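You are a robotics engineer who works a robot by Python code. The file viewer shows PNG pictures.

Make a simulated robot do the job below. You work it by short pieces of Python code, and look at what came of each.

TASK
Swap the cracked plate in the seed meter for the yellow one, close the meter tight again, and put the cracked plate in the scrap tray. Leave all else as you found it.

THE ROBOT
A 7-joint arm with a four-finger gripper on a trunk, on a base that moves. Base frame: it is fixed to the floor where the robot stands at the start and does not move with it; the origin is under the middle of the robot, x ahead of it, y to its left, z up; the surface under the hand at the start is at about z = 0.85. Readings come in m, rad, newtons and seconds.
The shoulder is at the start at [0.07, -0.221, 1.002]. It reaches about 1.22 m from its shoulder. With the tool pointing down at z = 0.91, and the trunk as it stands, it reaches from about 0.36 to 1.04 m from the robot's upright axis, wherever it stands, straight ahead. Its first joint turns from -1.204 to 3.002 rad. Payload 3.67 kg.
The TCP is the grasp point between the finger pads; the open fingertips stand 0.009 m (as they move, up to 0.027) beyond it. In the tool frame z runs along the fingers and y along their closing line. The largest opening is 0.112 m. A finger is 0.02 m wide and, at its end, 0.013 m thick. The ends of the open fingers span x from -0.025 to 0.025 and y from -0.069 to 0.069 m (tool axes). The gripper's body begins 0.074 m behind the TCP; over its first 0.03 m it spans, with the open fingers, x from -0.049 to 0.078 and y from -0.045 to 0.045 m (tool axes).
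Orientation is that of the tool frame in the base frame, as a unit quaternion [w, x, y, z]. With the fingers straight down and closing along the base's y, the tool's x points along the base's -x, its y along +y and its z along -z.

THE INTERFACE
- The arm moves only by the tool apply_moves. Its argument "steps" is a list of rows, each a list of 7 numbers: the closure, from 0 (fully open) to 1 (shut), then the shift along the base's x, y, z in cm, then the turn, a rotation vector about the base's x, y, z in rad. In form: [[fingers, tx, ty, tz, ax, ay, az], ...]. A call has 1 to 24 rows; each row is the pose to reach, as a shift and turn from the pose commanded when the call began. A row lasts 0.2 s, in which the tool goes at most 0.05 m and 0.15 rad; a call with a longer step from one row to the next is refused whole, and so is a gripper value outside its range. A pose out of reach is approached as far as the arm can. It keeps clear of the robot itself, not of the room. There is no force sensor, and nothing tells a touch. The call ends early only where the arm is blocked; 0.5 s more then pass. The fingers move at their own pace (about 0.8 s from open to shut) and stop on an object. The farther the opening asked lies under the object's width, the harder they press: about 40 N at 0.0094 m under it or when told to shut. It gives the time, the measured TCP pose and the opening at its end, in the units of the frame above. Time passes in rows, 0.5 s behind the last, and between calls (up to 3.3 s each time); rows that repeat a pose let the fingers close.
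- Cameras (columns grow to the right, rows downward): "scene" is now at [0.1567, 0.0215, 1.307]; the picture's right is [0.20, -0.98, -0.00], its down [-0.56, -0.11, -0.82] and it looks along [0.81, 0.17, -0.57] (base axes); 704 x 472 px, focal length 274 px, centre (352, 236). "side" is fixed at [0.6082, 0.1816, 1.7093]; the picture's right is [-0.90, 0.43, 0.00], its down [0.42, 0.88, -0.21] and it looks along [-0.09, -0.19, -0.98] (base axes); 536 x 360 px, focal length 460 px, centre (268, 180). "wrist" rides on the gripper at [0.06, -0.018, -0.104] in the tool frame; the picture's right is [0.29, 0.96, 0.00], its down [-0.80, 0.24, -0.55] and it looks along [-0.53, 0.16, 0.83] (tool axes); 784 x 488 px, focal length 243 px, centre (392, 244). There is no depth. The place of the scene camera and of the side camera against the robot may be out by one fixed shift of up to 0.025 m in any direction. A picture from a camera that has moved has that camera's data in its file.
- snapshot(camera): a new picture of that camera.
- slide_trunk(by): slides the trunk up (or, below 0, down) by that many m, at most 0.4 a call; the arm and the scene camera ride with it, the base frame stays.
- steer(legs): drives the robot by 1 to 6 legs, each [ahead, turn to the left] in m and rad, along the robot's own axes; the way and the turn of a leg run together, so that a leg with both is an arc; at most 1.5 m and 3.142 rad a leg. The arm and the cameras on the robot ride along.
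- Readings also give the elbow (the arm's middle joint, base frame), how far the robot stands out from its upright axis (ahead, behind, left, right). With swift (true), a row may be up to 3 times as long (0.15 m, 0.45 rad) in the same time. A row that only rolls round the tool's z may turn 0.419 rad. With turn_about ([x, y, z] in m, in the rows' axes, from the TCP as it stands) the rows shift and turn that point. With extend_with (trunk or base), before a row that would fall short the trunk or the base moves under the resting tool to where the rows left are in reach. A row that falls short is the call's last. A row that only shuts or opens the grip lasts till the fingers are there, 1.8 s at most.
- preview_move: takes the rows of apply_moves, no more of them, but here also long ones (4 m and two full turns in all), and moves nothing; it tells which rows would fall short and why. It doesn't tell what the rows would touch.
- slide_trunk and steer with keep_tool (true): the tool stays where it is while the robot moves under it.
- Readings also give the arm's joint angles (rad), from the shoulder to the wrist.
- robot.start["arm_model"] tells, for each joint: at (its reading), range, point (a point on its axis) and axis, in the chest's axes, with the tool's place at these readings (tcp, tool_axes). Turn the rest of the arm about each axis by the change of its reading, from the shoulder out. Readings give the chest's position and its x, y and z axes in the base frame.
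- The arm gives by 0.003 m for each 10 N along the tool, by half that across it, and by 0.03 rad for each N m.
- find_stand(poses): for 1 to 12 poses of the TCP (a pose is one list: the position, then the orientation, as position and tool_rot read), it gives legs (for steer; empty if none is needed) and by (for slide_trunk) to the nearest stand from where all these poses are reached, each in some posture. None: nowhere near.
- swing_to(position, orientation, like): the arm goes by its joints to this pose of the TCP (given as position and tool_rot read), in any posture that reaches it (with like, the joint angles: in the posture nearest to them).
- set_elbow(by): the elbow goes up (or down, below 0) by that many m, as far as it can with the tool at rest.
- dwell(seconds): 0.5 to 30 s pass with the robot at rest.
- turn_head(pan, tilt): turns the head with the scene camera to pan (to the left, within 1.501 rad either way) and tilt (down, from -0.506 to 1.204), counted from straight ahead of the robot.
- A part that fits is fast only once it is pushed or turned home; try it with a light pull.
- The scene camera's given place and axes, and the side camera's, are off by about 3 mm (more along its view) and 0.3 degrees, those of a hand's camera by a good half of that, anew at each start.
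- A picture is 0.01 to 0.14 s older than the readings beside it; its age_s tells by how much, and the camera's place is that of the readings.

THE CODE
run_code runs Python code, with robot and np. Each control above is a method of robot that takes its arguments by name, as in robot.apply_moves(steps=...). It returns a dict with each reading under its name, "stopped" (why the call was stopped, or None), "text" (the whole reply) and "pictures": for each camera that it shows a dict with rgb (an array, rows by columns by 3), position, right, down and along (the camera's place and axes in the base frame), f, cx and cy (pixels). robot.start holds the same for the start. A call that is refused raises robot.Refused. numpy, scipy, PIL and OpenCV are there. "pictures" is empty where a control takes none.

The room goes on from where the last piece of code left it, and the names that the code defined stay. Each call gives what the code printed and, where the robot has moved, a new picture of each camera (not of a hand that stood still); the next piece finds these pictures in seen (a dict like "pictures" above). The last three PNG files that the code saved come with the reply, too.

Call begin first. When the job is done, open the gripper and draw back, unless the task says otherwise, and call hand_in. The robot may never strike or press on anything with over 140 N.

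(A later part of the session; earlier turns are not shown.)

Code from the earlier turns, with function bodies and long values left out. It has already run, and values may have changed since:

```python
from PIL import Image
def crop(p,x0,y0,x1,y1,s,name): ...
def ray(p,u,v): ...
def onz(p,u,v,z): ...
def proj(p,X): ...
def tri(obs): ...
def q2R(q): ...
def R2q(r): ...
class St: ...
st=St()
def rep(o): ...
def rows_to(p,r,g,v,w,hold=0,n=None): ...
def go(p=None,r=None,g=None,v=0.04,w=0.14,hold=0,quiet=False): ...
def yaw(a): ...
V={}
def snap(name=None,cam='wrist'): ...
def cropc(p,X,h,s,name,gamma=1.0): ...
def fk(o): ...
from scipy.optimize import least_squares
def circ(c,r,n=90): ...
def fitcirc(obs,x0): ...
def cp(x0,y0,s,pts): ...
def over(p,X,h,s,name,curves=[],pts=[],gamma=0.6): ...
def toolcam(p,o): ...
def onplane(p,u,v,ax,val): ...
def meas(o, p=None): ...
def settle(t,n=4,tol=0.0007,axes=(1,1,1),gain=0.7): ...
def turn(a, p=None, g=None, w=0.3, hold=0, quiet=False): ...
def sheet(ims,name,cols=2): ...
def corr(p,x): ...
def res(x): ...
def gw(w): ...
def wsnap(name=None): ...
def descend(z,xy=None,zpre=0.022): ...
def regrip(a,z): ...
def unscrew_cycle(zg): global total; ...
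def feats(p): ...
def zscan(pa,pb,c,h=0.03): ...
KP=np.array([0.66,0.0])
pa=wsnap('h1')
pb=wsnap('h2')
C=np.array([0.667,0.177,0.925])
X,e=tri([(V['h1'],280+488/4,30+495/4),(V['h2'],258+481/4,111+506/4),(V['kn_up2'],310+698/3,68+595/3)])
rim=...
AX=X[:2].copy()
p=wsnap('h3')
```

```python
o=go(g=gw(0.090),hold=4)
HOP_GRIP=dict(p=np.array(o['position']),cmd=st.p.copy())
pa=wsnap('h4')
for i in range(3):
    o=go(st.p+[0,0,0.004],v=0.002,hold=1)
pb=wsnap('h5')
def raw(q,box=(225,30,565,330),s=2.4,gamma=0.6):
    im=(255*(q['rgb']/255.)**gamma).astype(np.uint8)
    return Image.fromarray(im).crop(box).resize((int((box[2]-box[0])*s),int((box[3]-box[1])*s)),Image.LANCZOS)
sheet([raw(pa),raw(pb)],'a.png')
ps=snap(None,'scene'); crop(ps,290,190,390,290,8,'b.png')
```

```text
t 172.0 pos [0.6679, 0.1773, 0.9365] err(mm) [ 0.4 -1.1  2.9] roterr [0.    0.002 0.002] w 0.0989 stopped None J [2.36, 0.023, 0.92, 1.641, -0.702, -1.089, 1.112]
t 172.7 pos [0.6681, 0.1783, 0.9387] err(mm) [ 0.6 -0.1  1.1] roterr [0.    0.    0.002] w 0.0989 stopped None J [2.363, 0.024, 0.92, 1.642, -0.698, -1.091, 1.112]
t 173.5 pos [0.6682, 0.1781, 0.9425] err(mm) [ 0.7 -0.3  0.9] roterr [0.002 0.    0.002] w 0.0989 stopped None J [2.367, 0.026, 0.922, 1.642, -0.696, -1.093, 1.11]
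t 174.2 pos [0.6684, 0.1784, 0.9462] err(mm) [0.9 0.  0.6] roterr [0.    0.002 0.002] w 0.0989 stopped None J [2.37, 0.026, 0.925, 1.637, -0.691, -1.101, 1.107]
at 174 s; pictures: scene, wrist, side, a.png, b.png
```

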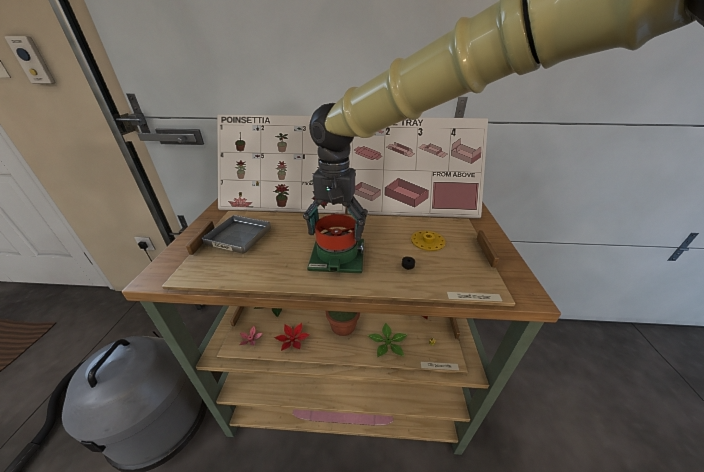

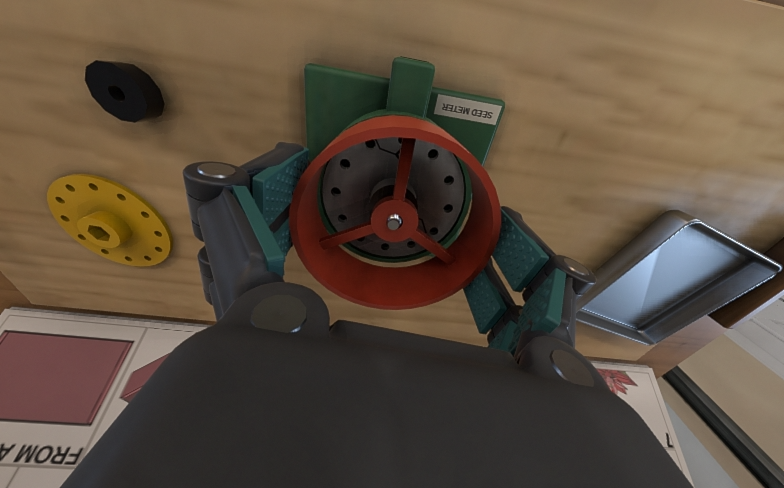

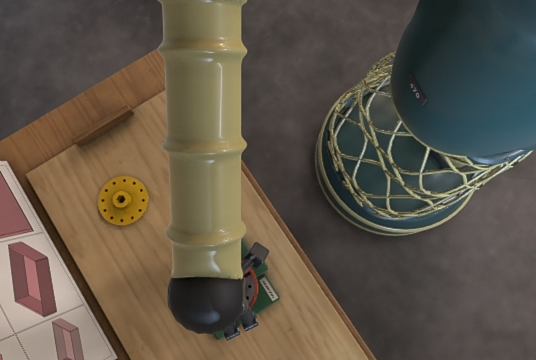

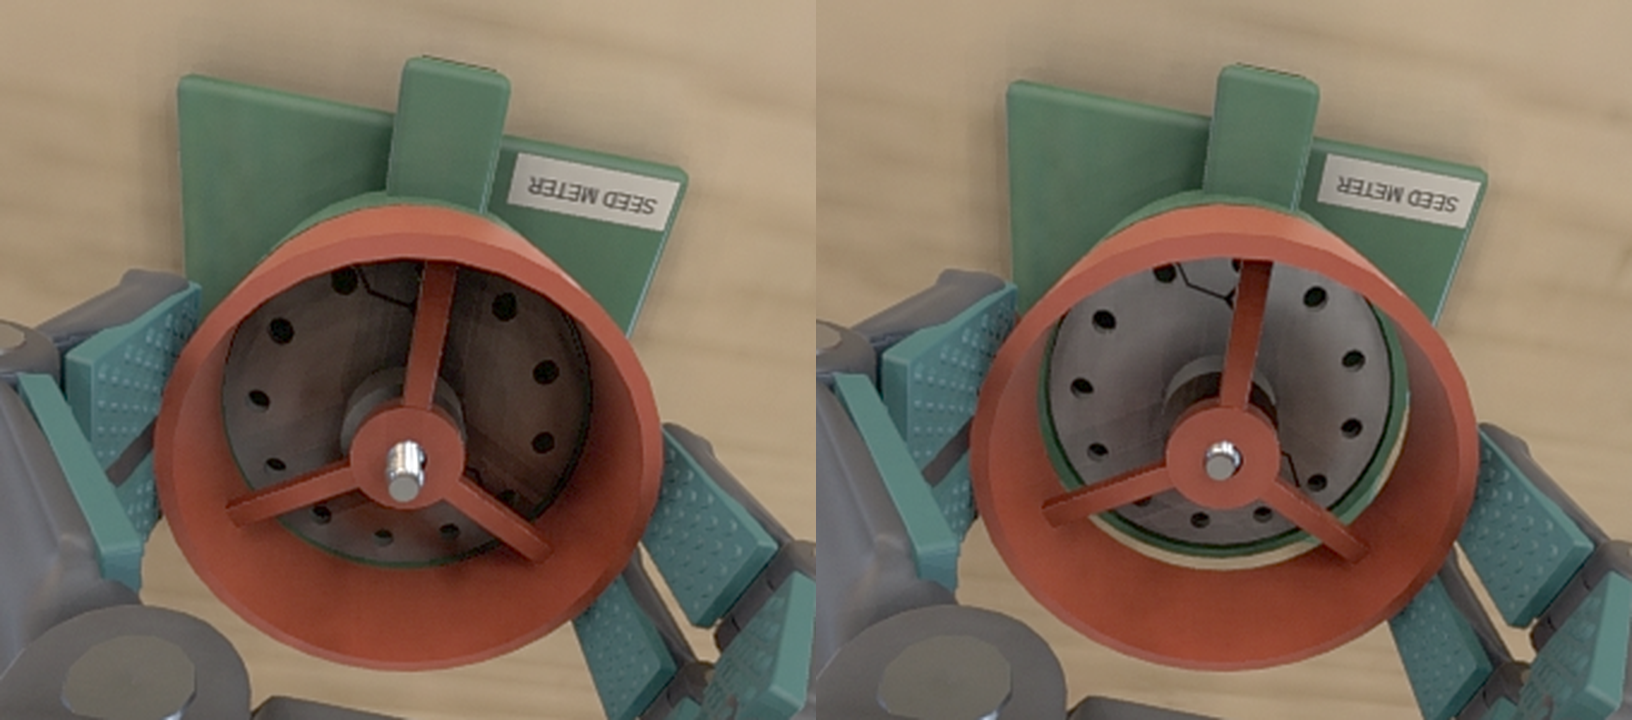

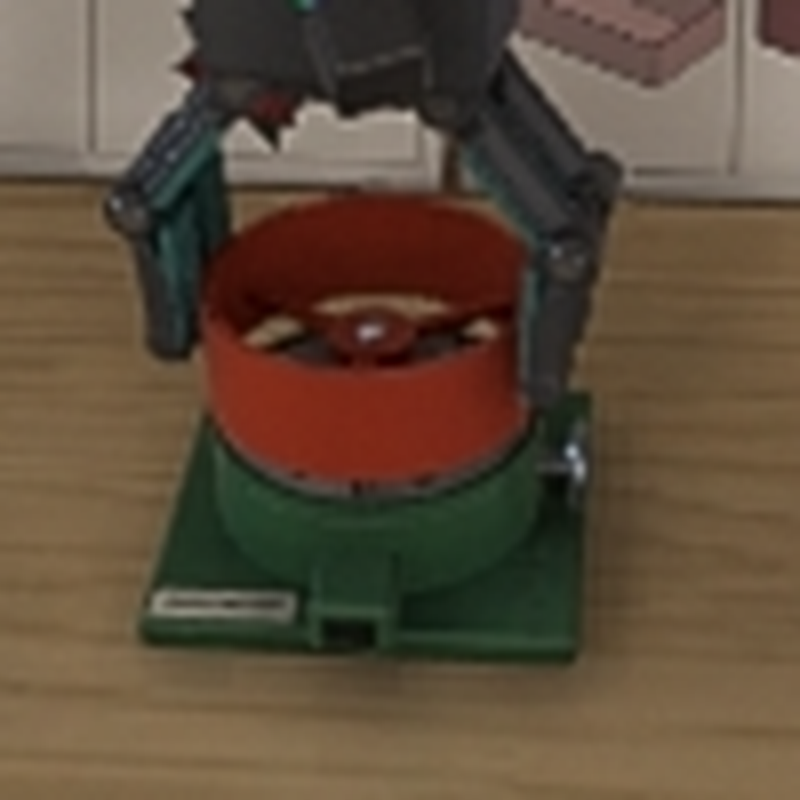

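```python
go(st.p+[0,0,0.015],v=0.003,hold=1); V['h6']=wsnap()
go(st.p+[0,0,0.05],v=0.012,hold=1); V['h7']=wsnap()
HP=np.array([0.615,0.345])
go([HP[0],HP[1],1.0],v=0.03,hold=2)
p=wsnap('h8')
I=over(p,[HP[0],HP[1],0.86],240,2,'a.png',curves=[circ([HP[0],HP[1],0.859],0.05),circ([HP[0],HP[1],0.859],0.09)])
sheet([raw(V['h6']),raw(V['h7'])],'b.png')
```

```text
t 175.6 pos [0.668, 0.1809, 0.962] err(mm) [0.5 2.5 1.4] roterr [0.002 0.002 0.002] w 0.0989 stopped None J [2.384, 0.028, 0.932, 1.625, -0.675, -1.122, 1.096]
t 177.2 pos [0.6672, 0.1791, 1.0113] err(mm) [-0.3  0.7  0.8] roterr [0.002 0.002 0.002] w 0.0989 stopped None J [2.421, 0.038, 0.96, 1.583, -0.642, -1.197, 1.073]
t 178.9 pos [0.6147, 0.344, 1.0059] err(mm) [-0.3 -1.   5.9] roterr [0.002 0.    0.002] w 0.0989 stopped None J [2.391, -0.22, 1.059, 1.384, -0.579, -1.23, 1.19]
a.png origin 151 -80 scale 2
at 179 s; pictures: scene, wrist, side, a.png, b.png
```

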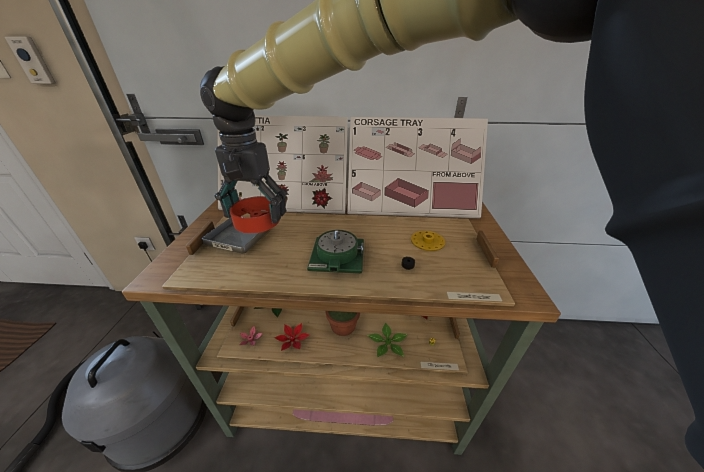

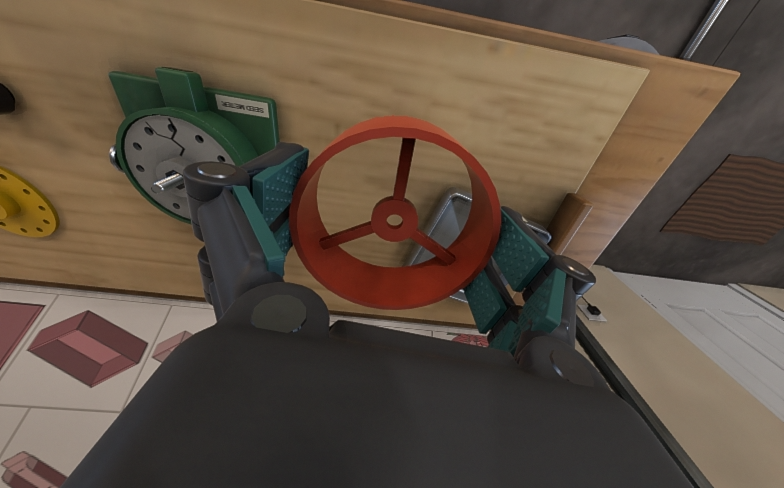

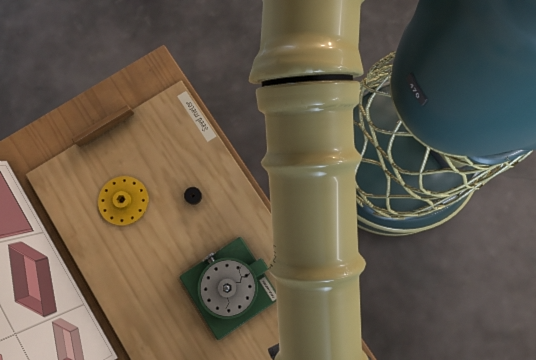

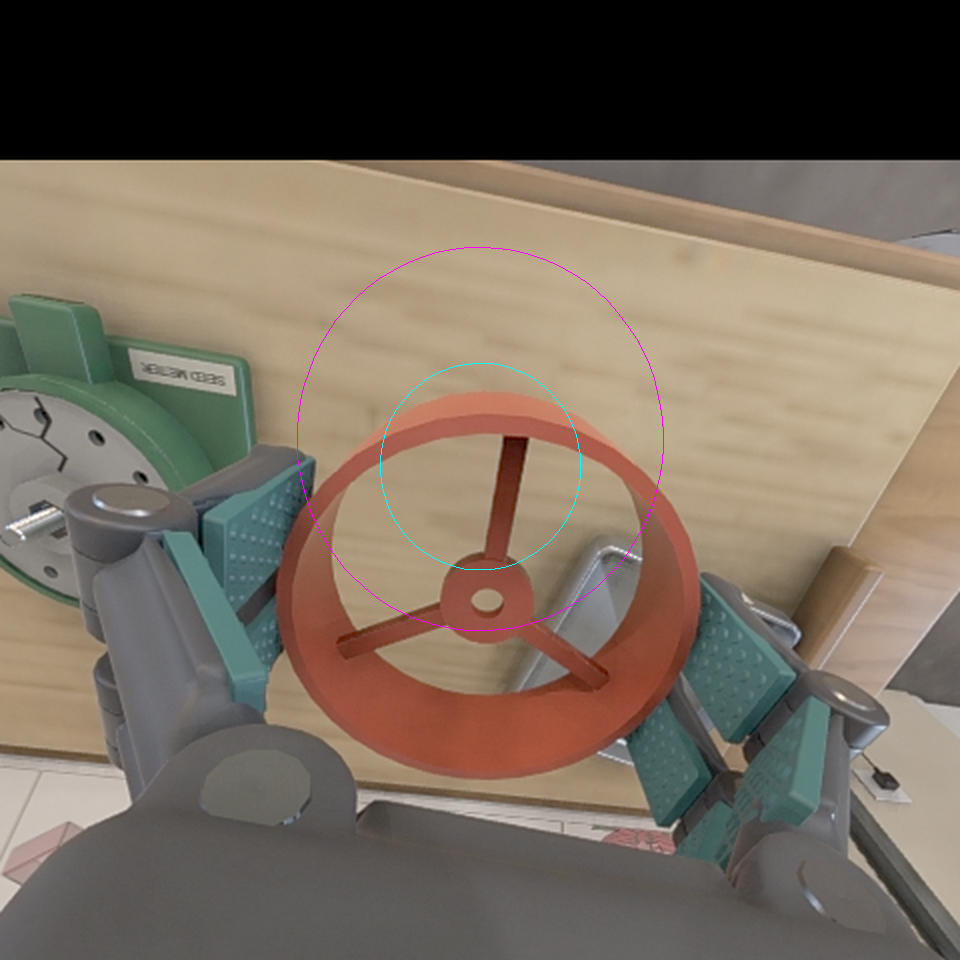

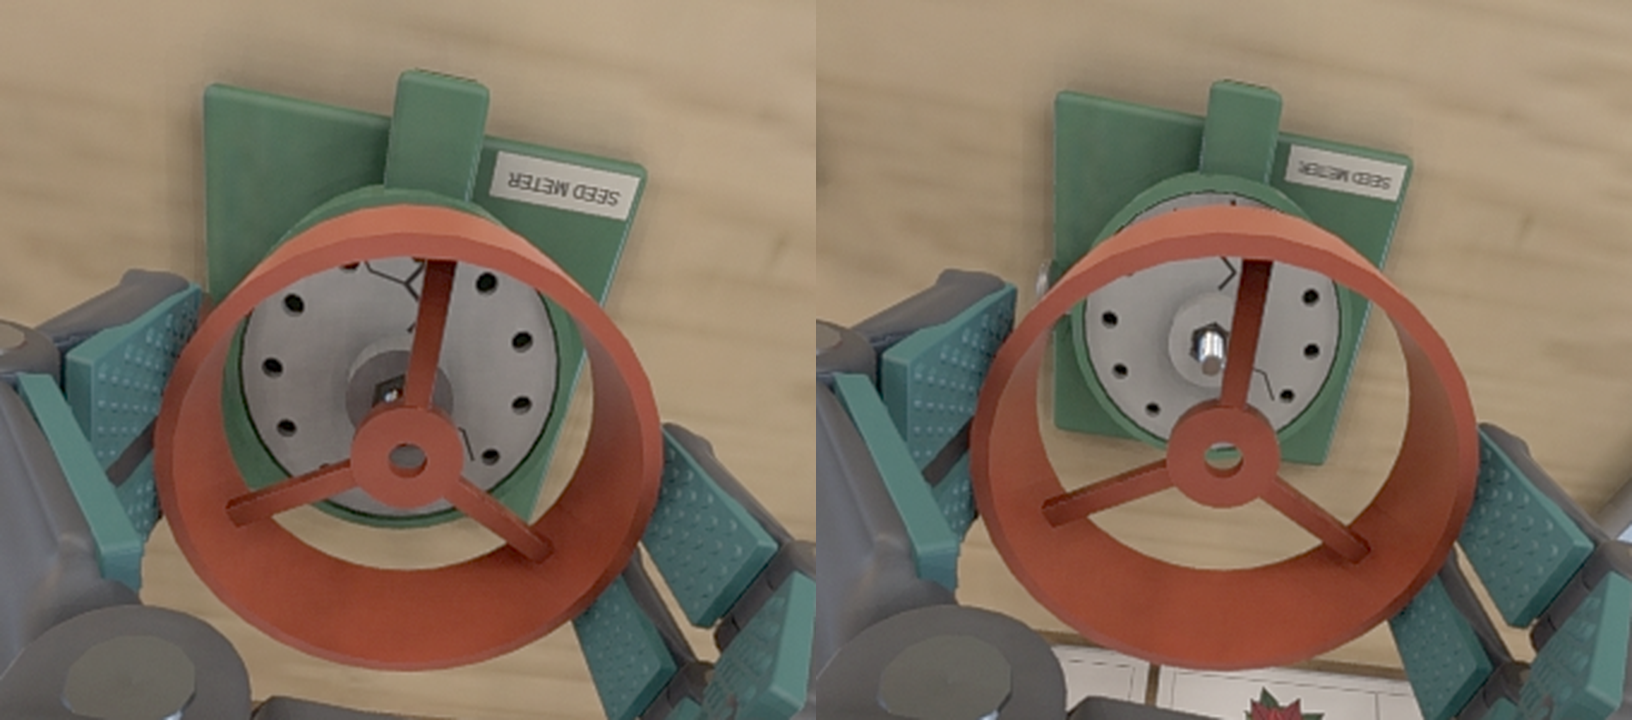

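```python
HP=np.array([0.605,0.335])
def setdown(xy,zexp,pre=0.008,step=0.0025,lag=0.0055,nmax=8):
    go([xy[0],xy[1],zexp+0.035],v=0.025,hold=1,quiet=True)
    go([xy[0],xy[1],zexp+pre],v=0.007,hold=1,quiet=True); settle([xy[0],xy[1],zexp+pre],n=3,tol=0.001)
    e0=st.last['position'][2]-st.p[2]
    for i in range(nmax):
        o=go(st.p+[0,0,-step],v=0.003,hold=1)
        if o['position'][2]-st.p[2]>lag and o['position'][2]<zexp+pre-0.002: break
    return o
o=setdown(HP,0.893)
p=wsnap('h9'); raw(p).save('a.png')
```

```text
settled [0.6049, 0.3342, 0.9009] res [-0.1 -0.8 -0.1] cmd off [-1.2 -1.7 -0.1] n 1
t 182.2 pos [0.604, 0.3333, 0.8994] err(mm) [0.2 0.  1. ] roterr [0.002 0.    0.002] w 0.0989 stopped None J [2.335, -0.239, 0.986, 1.51, -0.63, -1.054, 1.241]
t 182.7 pos [0.6019, 0.3338, 0.8967] err(mm) [-1.9  0.5  0.8] roterr [0.    0.002 0.002] w 0.0989 stopped None J [2.334, -0.241, 0.986, 1.511, -0.63, -1.051, 1.243]
t 183.2 pos [0.6042, 0.335, 0.8939] err(mm) [0.4 1.7 0.5] roterr [0.002 0.002 0.002] w 0.0989 stopped None J [2.332, -0.243, 0.983, 1.513, -0.632, -1.047, 1.243]
t 183.8 pos [0.603, 0.3342, 0.891] err(mm) [-0.8  0.9  0.1] roterr [0.002 0.002 0.002] w 0.0989 stopped None J [2.33, -0.244, 0.981, 1.515, -0.632, -1.042, 1.244]
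t 184.3 pos [0.6035, 0.3345, 0.8914] err(mm) [-0.3  1.2  3. ] roterr [0.    0.002 0.002] w 0.0989 stopped None J [2.328, -0.246, 0.979, 1.515, -0.632, -1.04, 1.243]
t 184.8 pos [0.6035, 0.3345, 0.8914] err(mm) [-0.3  1.2  5.5] roterr [0.    0.    0.002] w 0.0989 stopped None J [2.328, -0.246, 0.977, 1.513, -0.632, -1.04, 1.243]
at 185 s; pictures: scene, wrist, side, a.png
```

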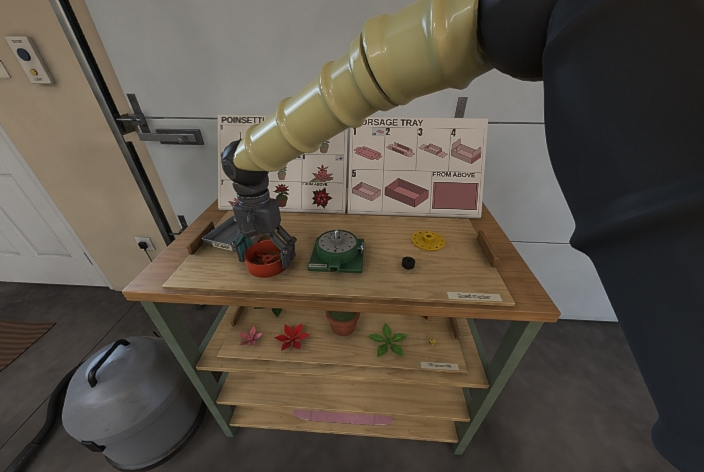

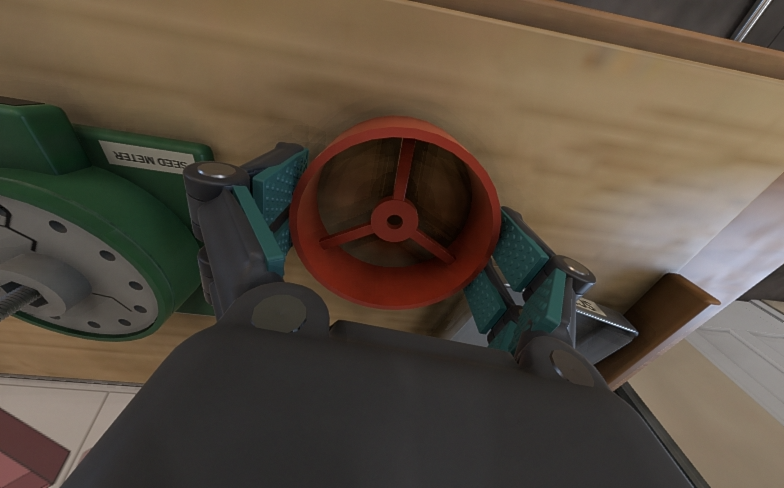

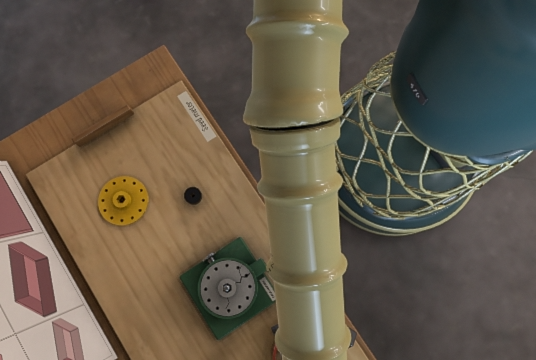

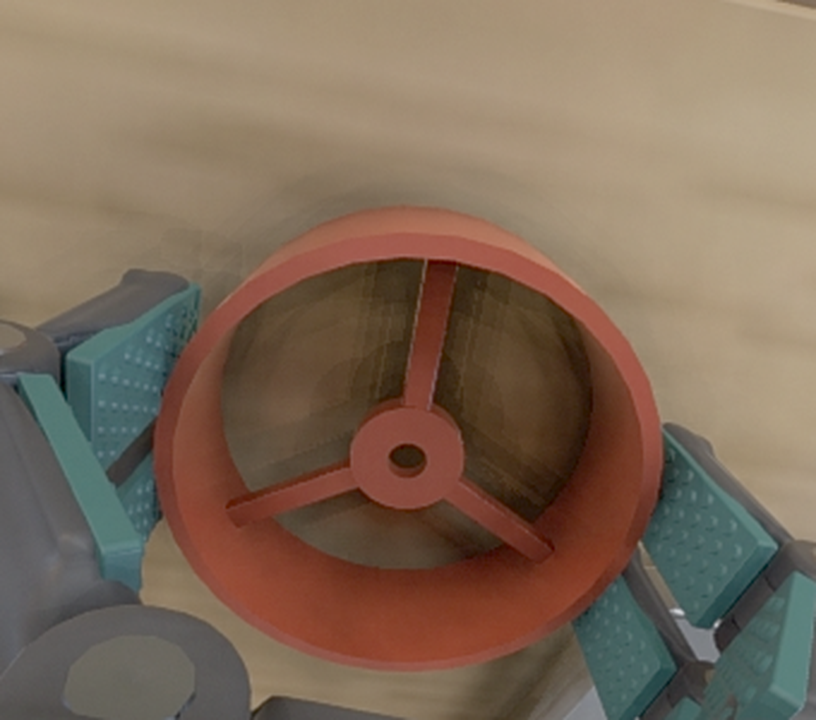

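```python
HOP_DOWN=np.array(st.last['position'])
go([st.p[0],st.p[1],0.890],v=0.004,hold=1,quiet=True)
go(g=0,hold=3)
go(st.p+[0,0,0.04],v=0.008,hold=1,quiet=True)
go(st.p+[0,0,0.06],v=0.02,hold=1); V['t1']=wsnap()
go([0.70,0.44,1.0],hold=2); V['t2']=wsnap()
go([0.70,0.178,1.0],hold=0,quiet=True)
go([0.70,0.178,0.975],v=0.015,hold=2); V['m1']=wsnap()
go([0.655,0.178,0.975],v=0.015,hold=2); V['m2']=wsnap()
C=np.array([0.6675,0.1777,0.91])
over(V['m1'],C,110,4,'a.png',gamma=0.8);over(V['m2'],C,110,4,'b.png',gamma=0.8)
sheet([Image.fromarray(V[k]['rgb'].astype(np.uint8)) for k in('t1','t2')],'c.png',1)
```

```text
t 187.0 pos [0.6032, 0.3335, 0.8919] err(mm) [-0.6  0.2  1.9] roterr [0.002 0.002 0.002] w 0.1118 stopped None J [2.33, -0.244, 0.977, 1.513, -0.628, -1.04, 1.241]
t 189.6 pos [0.6016, 0.3334, 0.992] err(mm) [-2.2  0.1  2. ] roterr [0.002 0.002 0.002] w 0.1118 stopped None J [2.41, -0.199, 1.049, 1.456, -0.576, -1.187, 1.206]
t 192.2 pos [0.699, 0.4422, 1.0] err(mm) [-1.   2.2  0. ] roterr [0.    0.002 0.002] w 0.1118 stopped None J [2.014, -0.382, 1.382, 0.857, -1.03, -1.585, 1.203]
t 194.9 pos [0.7001, 0.1784, 0.9773] err(mm) [0.1 0.4 2.3] roterr [0.002 0.    0.   ] w 0.1118 stopped None J [2.042, 0.168, 1.353, 1.534, -1.1, -1.468, 1.288]
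t 195.9 pos [0.6545, 0.1804, 0.977] err(mm) [-0.5  2.4  2. ] roterr [ 0.002 -0.002  0.   ] w 0.1118 stopped None J [2.073, 0.185, 1.358, 1.642, -1.084, -1.436, 1.37]
a.png origin 297 31 scale 4
b.png origin 277 91 scale 4
at 196 s; pictures: scene, wrist, side, a.png, b.png, c.png
```

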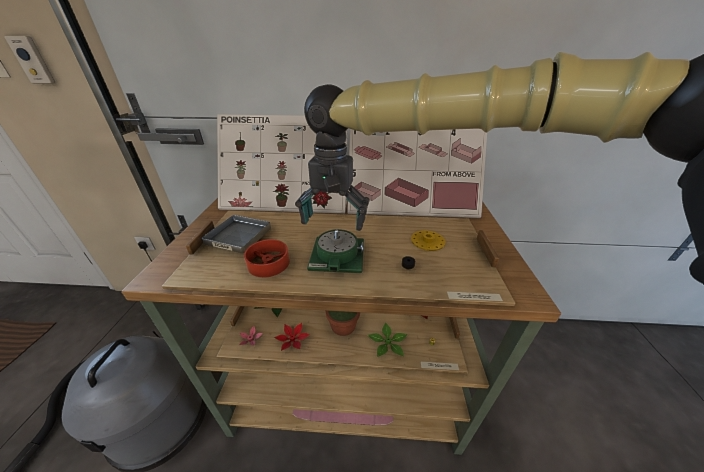

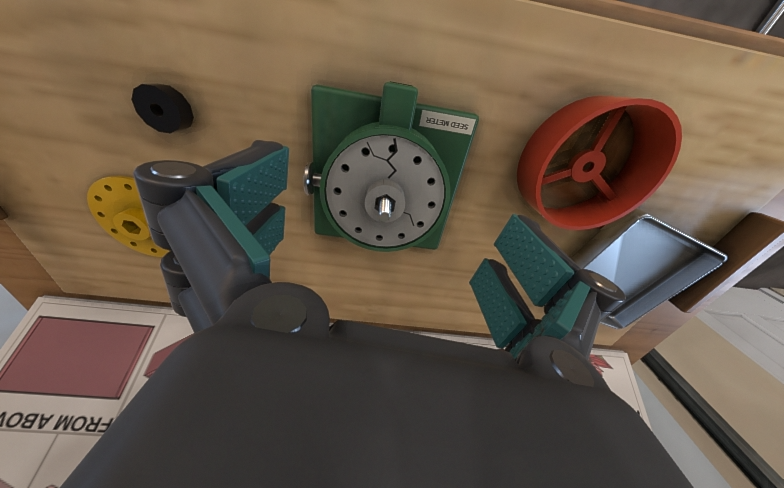

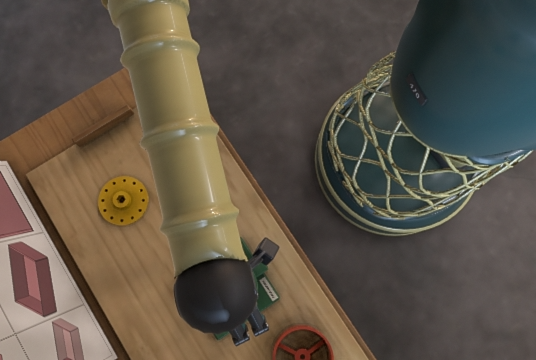

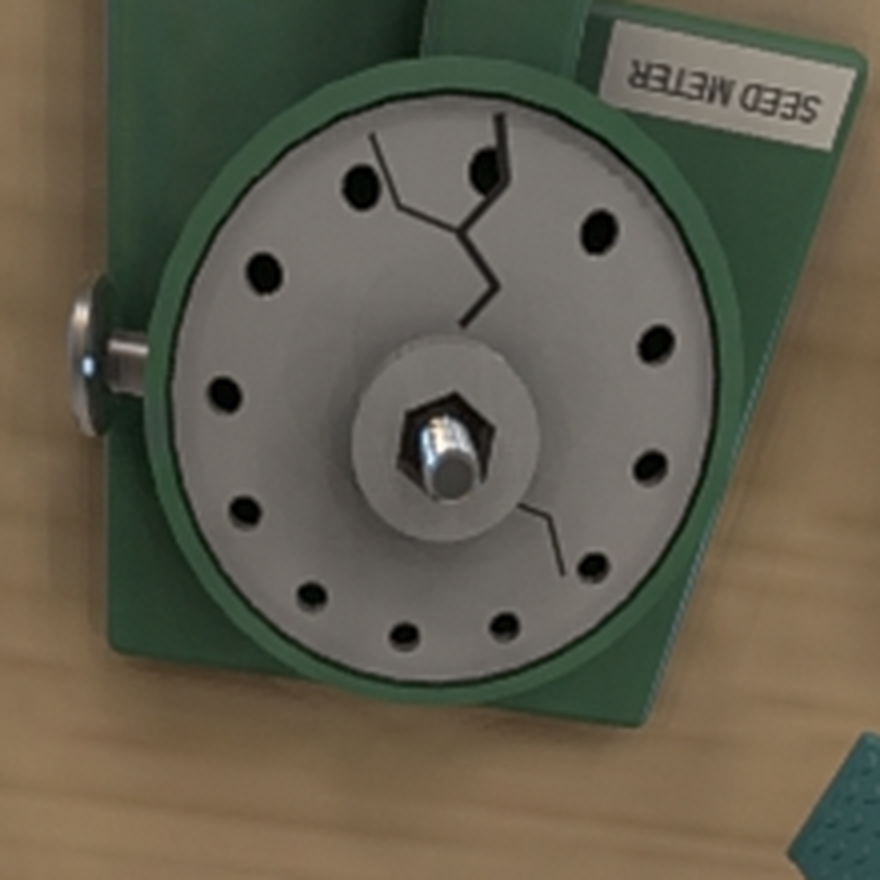

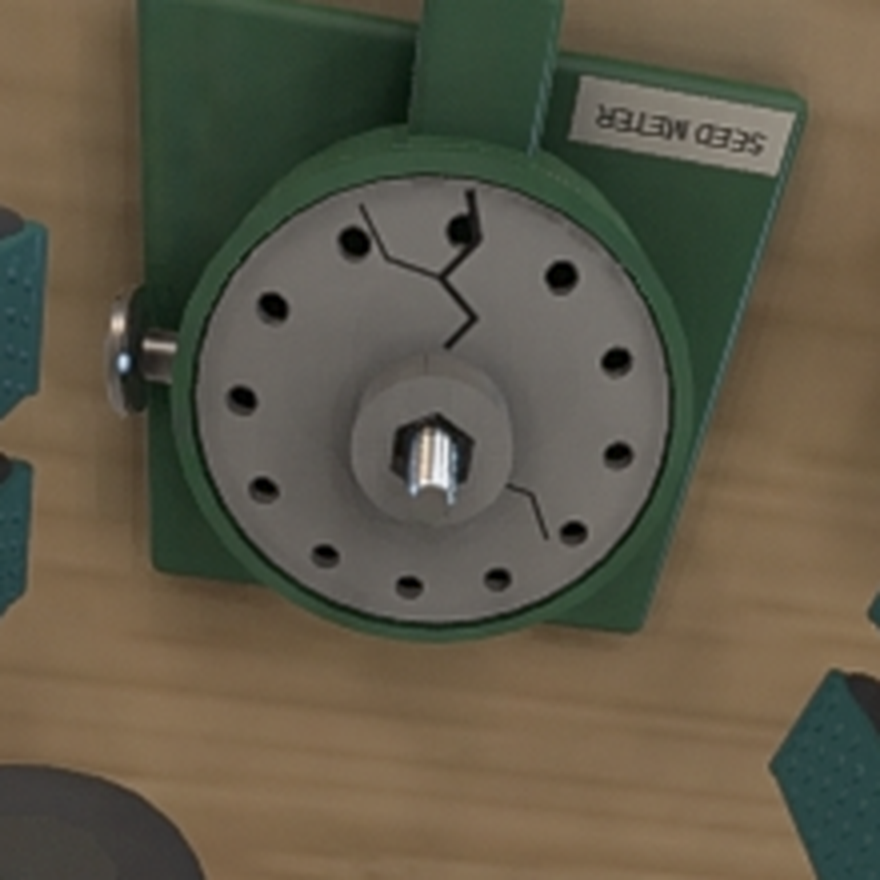

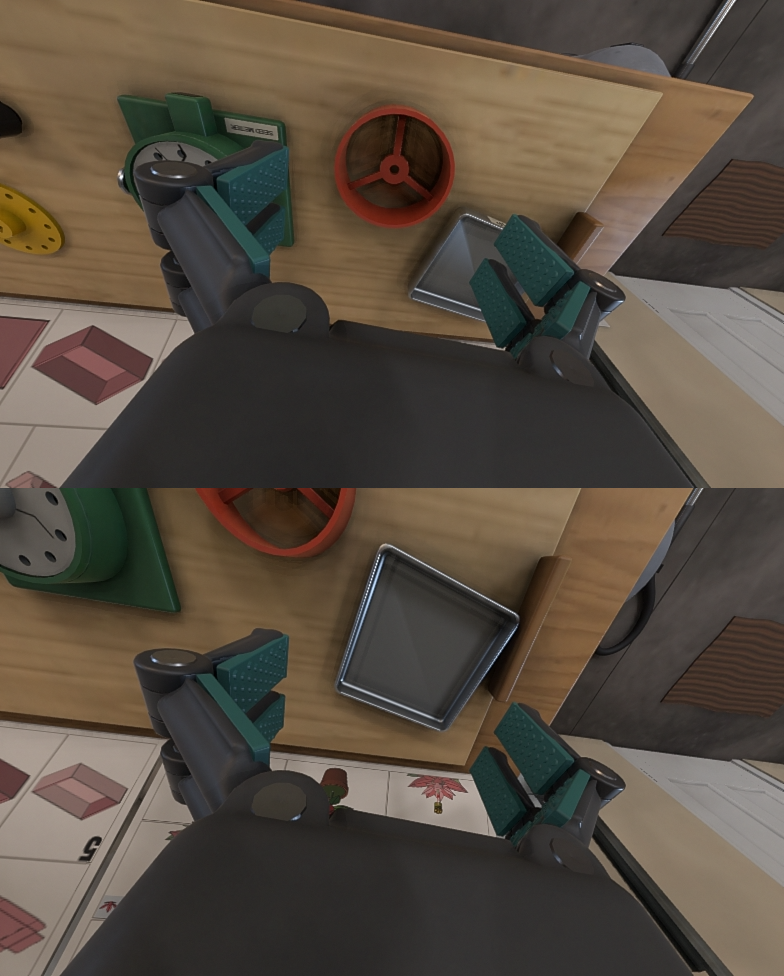

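```python
a1=cp(297,31,4,[(361,187),(599,231),(656,344),(651,467),(593,567),(505,626),(404,636),(312,596),(245,512),(225,395),(264,273)])
a2=cp(277,91,4,[(353,242),(562,276),(617,360),(618,454),(573,532),(497,579),(409,587),(325,555),(264,489),(242,399),(273,307)])
H=np.array([tri([(V['m1'],*a),(V['m2'],*b)])[0] for a,b in zip(a1,a2)]); print(H[:,2])
def fitring(pts,step):
    def res(x):
        ang=np.arctan2(pts[:,1]-x[1],pts[:,0]-x[0]); k=np.round((ang-x[3])/step)
        return np.r_[pts[:,0]-x[0]-x[2]*np.cos(x[3]+k*step),pts[:,1]-x[1]-x[2]*np.sin(x[3]+k*step)]*1000
    c=pts.mean(0); a0=np.arctan2(pts[0,1]-c[1],pts[0,0]-c[0])%step
    s=least_squares(res,[c[0],c[1],np.linalg.norm(pts[0,:2]-c[:2]),a0]); return s.x[:3],np.degrees(s.x[3]%step),np.abs(s.fun).max()
print(fitring(H,np.pi/6))
for k,a in(('m1',a1),('m2',a2)): print(k,fitring(np.array([onz(V[k],u,v,0.9035) for u,v in a]),np.pi/6))
hx=cp(297,31,4,[(455,390),(496,427),(487,479),(396,465),(403,411)])
print(fitring(np.array([onz(V['m1'],u,v,0.9155) for u,v in hx]),np.pi/3))
T=[tri([(V['t2'],384,544-488),(V['t1'],465,211),(V['m2'],646,213)]),tri([(V['t2'],336,690-488),(V['t1'],409,298)]),tri([(V['t2'],520,618-488),(V['m2'],728,257)]),tri([(V['t2'],443,731-488),(V['m2'],618,328)])]
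for t in T: print(t)
print(np.mean([t[0] for t in T],0))
```

```text
[0.9058 0.9063 0.9061 0.907  0.9076 0.9088 0.9084 0.9077 0.9064 0.9063
 0.9061]
(array([0.6665, 0.1766, 0.036 ]), np.float64(7.706139262547424), np.float64(0.48193038617899003))
m1 (array([0.6672, 0.178 , 0.0368]), np.float64(7.69069438530621), np.float64(0.14557694301517432))
m2 (array([0.6679, 0.1761, 0.037 ]), np.float64(7.649657313860434), np.float64(0.2257765277125269))
(array([0.6672, 0.178 , 0.0084]), np.float64(8.39893323283071), np.float64(0.27893985522597353))
(array([0.6229, 0.4134, 0.878 ]), [array([ 0.5, -0.9]), array([-0.3,  1.7]), array([-0.2, -1.4])])
(array([0.7485, 0.3983, 0.8806]), [array([-0.4,  0.3]), array([ 0.3, -0.2])])
(array([0.6389, 0.5372, 0.8798]), [array([-0.4,  0.6]), array([ 0.6, -0.4])])
(array([0.7663, 0.5217, 0.877 ]), [array([-0.4,  0.9]), array([ 0.4, -0.8])])
[0.6942 0.4677 0.8788]
at 196 s; pictures: none, as the robot has not moved
```

```python
AX=np.array([0.6675,0.1774])
go([AX[0],AX[1],0.985],g=gw(0.044),hold=3)
descend(0.9325,zpre=0.02)
pa=wsnap('c0')
o=go(g=gw(0.021),hold=4)
pb=wsnap('c1'); CR_GRIP=np.array(o['position'])
sheet([raw(pa,(265,70,525,330),3,0.8),raw(pb,(265,70,525,330),3,0.8)],'a.png')
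```

```text
t 196.8 pos [0.666, 0.1793, 0.9862] err(mm) [-1.5  1.9  1.2] roterr [0.002 0.002 0.   ] w 0.0435 stopped None J [2.068, 0.182, 1.368, 1.606, -1.082, -1.461, 1.346]
settled [0.6676, 0.1778, 0.9526] res [0.1 0.4 0.1] cmd off [ 1.4 -1.  -0.1] n 1
settled [0.6692, 0.1781, 0.9311] res [ 1.7  0.7 -1.4] cmd off [ 1.2 -0.3 -1.6] n 2
t 202.7 pos [0.6686, 0.1767, 0.9318] err(mm) [-0.1 -0.4  0.9] roterr [0.002 0.002 0.   ] w 0.0265 stopped None J [2.025, 0.183, 1.325, 1.641, -1.129, -1.398, 1.363]
at 203 s; pictures: scene, wrist, side, a.png
```

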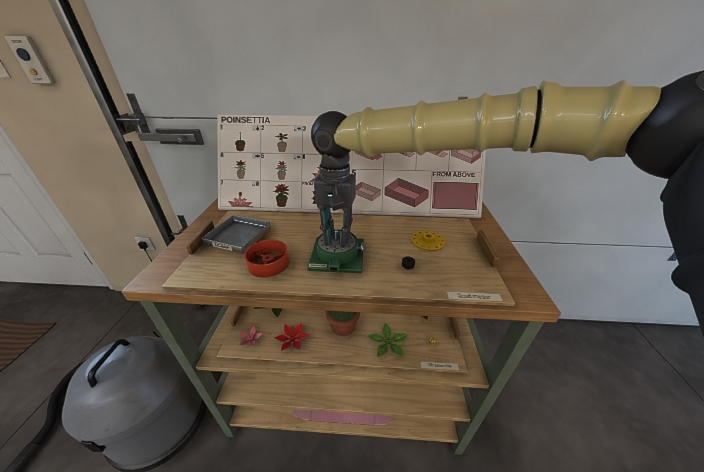

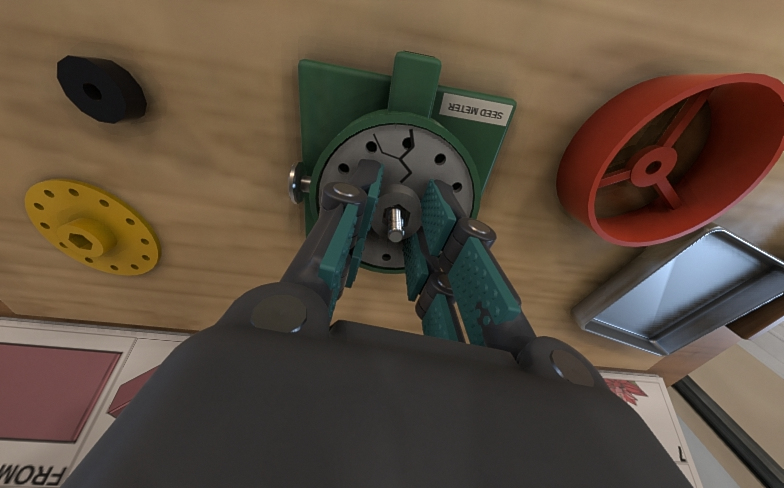

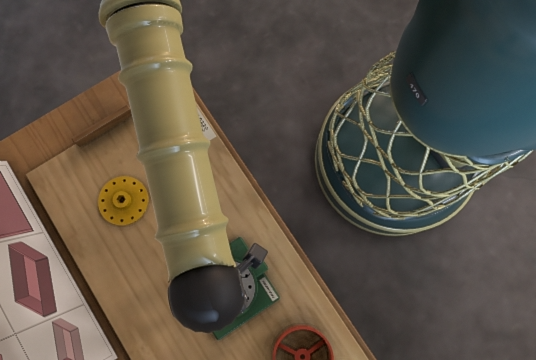

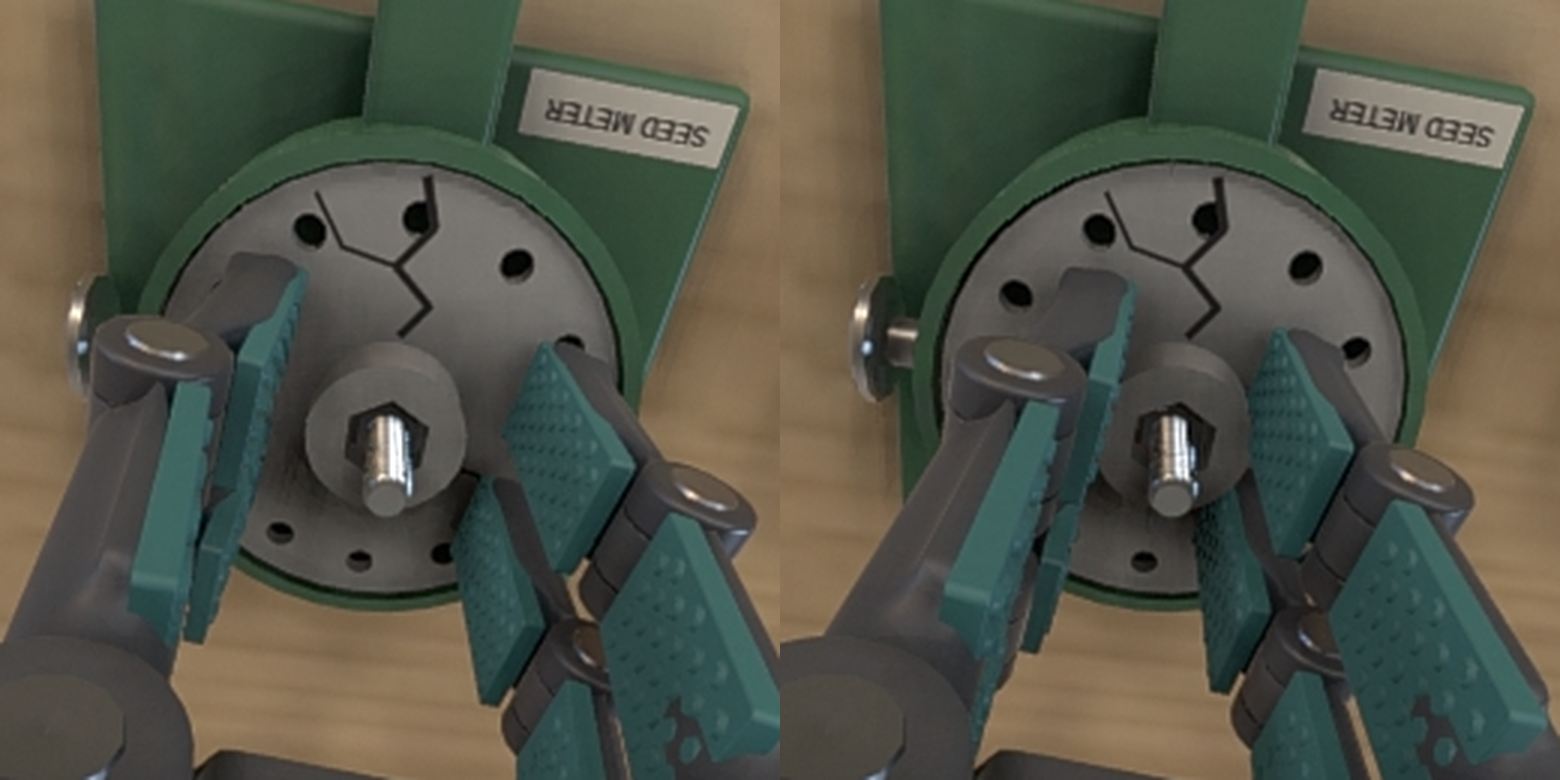

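```python
ims=[]
go([0.6682,0.1772,st.p[2]+0.004],v=0.002,hold=1)
for i in range(2):
    o=go(st.p+[0,0,0.005],v=0.002,hold=1)
    V['cl%d'%i]=wsnap(); ims.append(raw(V['cl%d'%i],(265,40,525,300),3,0.8))
sheet(ims,'a.png')
ps=snap(None,'scene'); crop(ps,290,190,390,290,8,'b.png')
```

```text
t 203.6 pos [0.6692, 0.1767, 0.936] err(mm) [ 1.  -0.5  1.1] roterr [ 0.002  0.    -0.002] w 0.0265 stopped None J [2.03, 0.183, 1.325, 1.642, -1.126, -1.398, 1.363]
t 204.6 pos [0.6692, 0.1784, 0.9425] err(mm) [1.  1.2 2.6] roterr [ 0.002  0.002 -0.002] w 0.0265 stopped None J [2.037, 0.183, 1.328, 1.637, -1.117, -1.403, 1.358]
t 205.5 pos [0.6681, 0.178, 0.9462] err(mm) [-0.1  0.8  1.3] roterr [0.002 0.002 0.   ] w 0.0265 stopped None J [2.037, 0.183, 1.339, 1.634, -1.115, -1.415, 1.36]
at 206 s; pictures: scene, wrist, side, a.png, b.png
```

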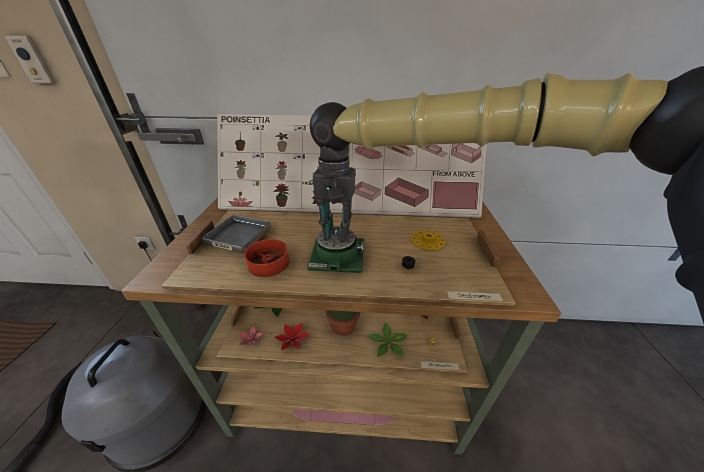

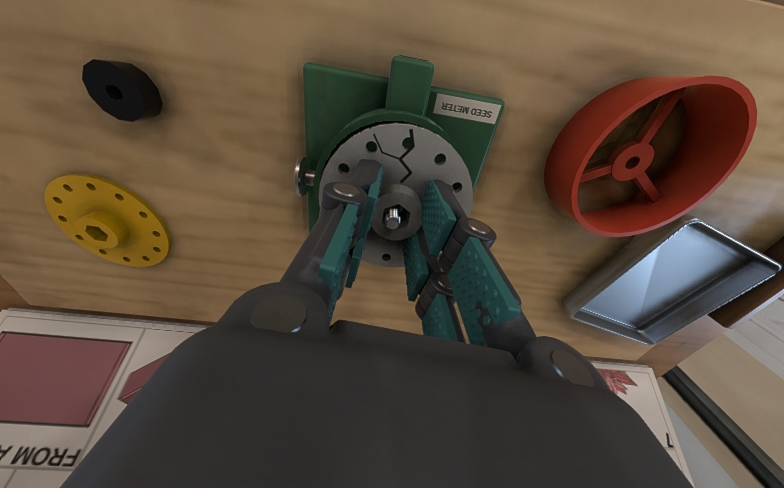

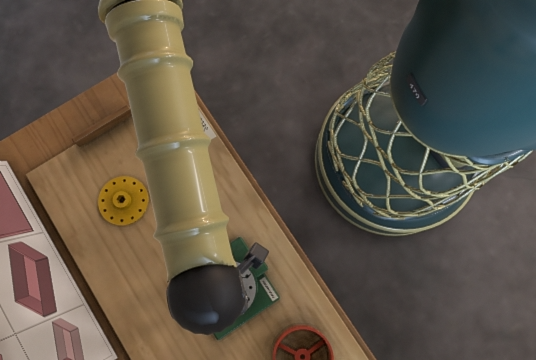

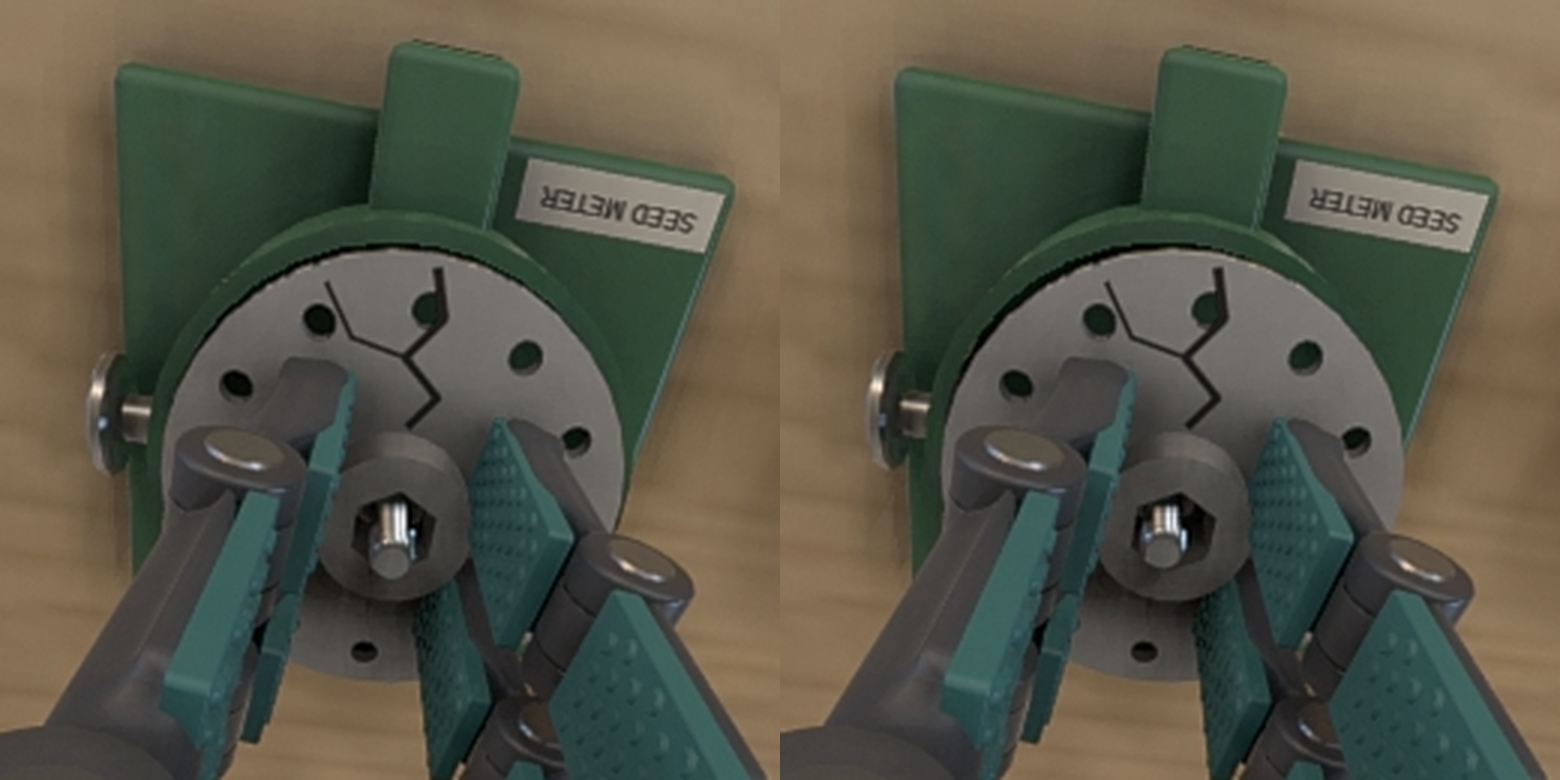

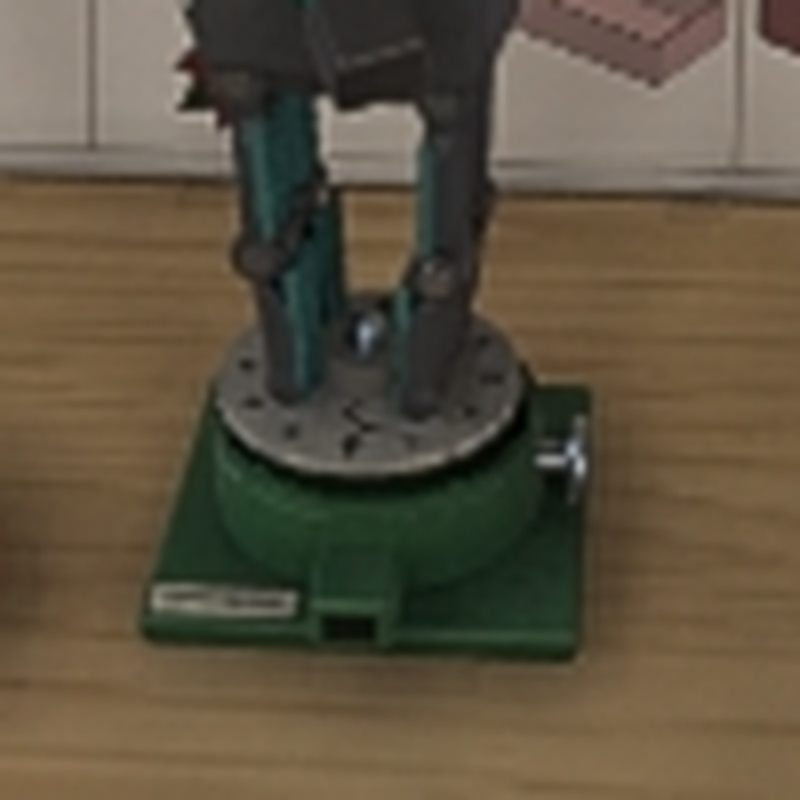

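```python
go([0.6678,0.1765,0.975],v=0.004,hold=1); V['cl2']=wsnap()
go([0.6678,0.1765,1.0],v=0.012,hold=1); V['cl3']=wsnap()
TR=np.array([0.694,0.4677])
go([TR[0],TR[1],0.99],v=0.03,hold=1)
go([TR[0],TR[1],0.935],v=0.015,hold=2); settle([TR[0],TR[1],0.935],n=2,tol=0.0015)
p=wsnap('tr'); over(p,[TR[0],TR[1],0.87],200,2,'a.png',curves=[circ([TR[0],TR[1],0.879],0.0455)],gamma=0.8)
print(st.last['text'])
```

```text
t 207.5 pos [0.6675, 0.1773, 0.9761] err(mm) [-0.3  0.8  1.1] roterr [0.002 0.002 0.   ] w 0.0265 stopped None J [2.061, 0.187, 1.36, 1.618, -1.091, -1.449, 1.349]
t 208.7 pos [0.6674, 0.1786, 1.0006] err(mm) [-0.4  2.1  0.6] roterr [0.002 0.002 0.   ] w 0.0265 stopped None J [2.082, 0.185, 1.375, 1.599, -1.068, -1.475, 1.337]
t 211.1 pos [0.6927, 0.4586, 0.9894] err(mm) [-1.3 -9.1 -0.6] roterr [ 0.004  0.002 -0.002] w 0.0265 stopped None J [1.887, -0.408, 1.581, 0.82, -1.276, -1.681, 1.246]
t 212.4 pos [0.6929, 0.46, 0.9359] err(mm) [-1.1 -7.7  0.9] roterr [0.002 0.002 0.   ] w 0.0265 stopped None J [1.827, -0.393, 1.55, 0.88, -1.309, -1.628, 1.278]
settled [0.6936, 0.4656, 0.9357] res [-0.4 -2.1  0.7] cmd off [ 1.3  6.7 -0.8] n 1
a.png origin 194 -11 scale 2
t: 213.6
position: [0.6936, 0.4656, 0.9357]
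tool_rot: [-0.001, 0.0, 1.0, 0.001]
width: 0.0265
joint angles: [1.82, -0.41, 1.567, 0.85, -1.328, -1.642, 1.269]
elbow: [0.5201, 0.0186, 1.1138]
joints allow a turn about the tool's z of: [1.745, -4.189]
trunk travel left (down, up): [-0.45, 0.39]
robot x, y, heading: [-0.0016, -0.0019, 0.001]
stands out: [0.747, 0.28, 0.515, 0.31]
chest position: [0.0014, 0.0, 0.9988]
chest axes: [[1.0, 0.0, -0.0001], [0.0, 1.0, -0.0001], [0.0001, 0.0001, 1.0]]
head pan, tilt: [0.202, 0.606]
at 214 s; pictures: scene, wrist, side, a.png
```

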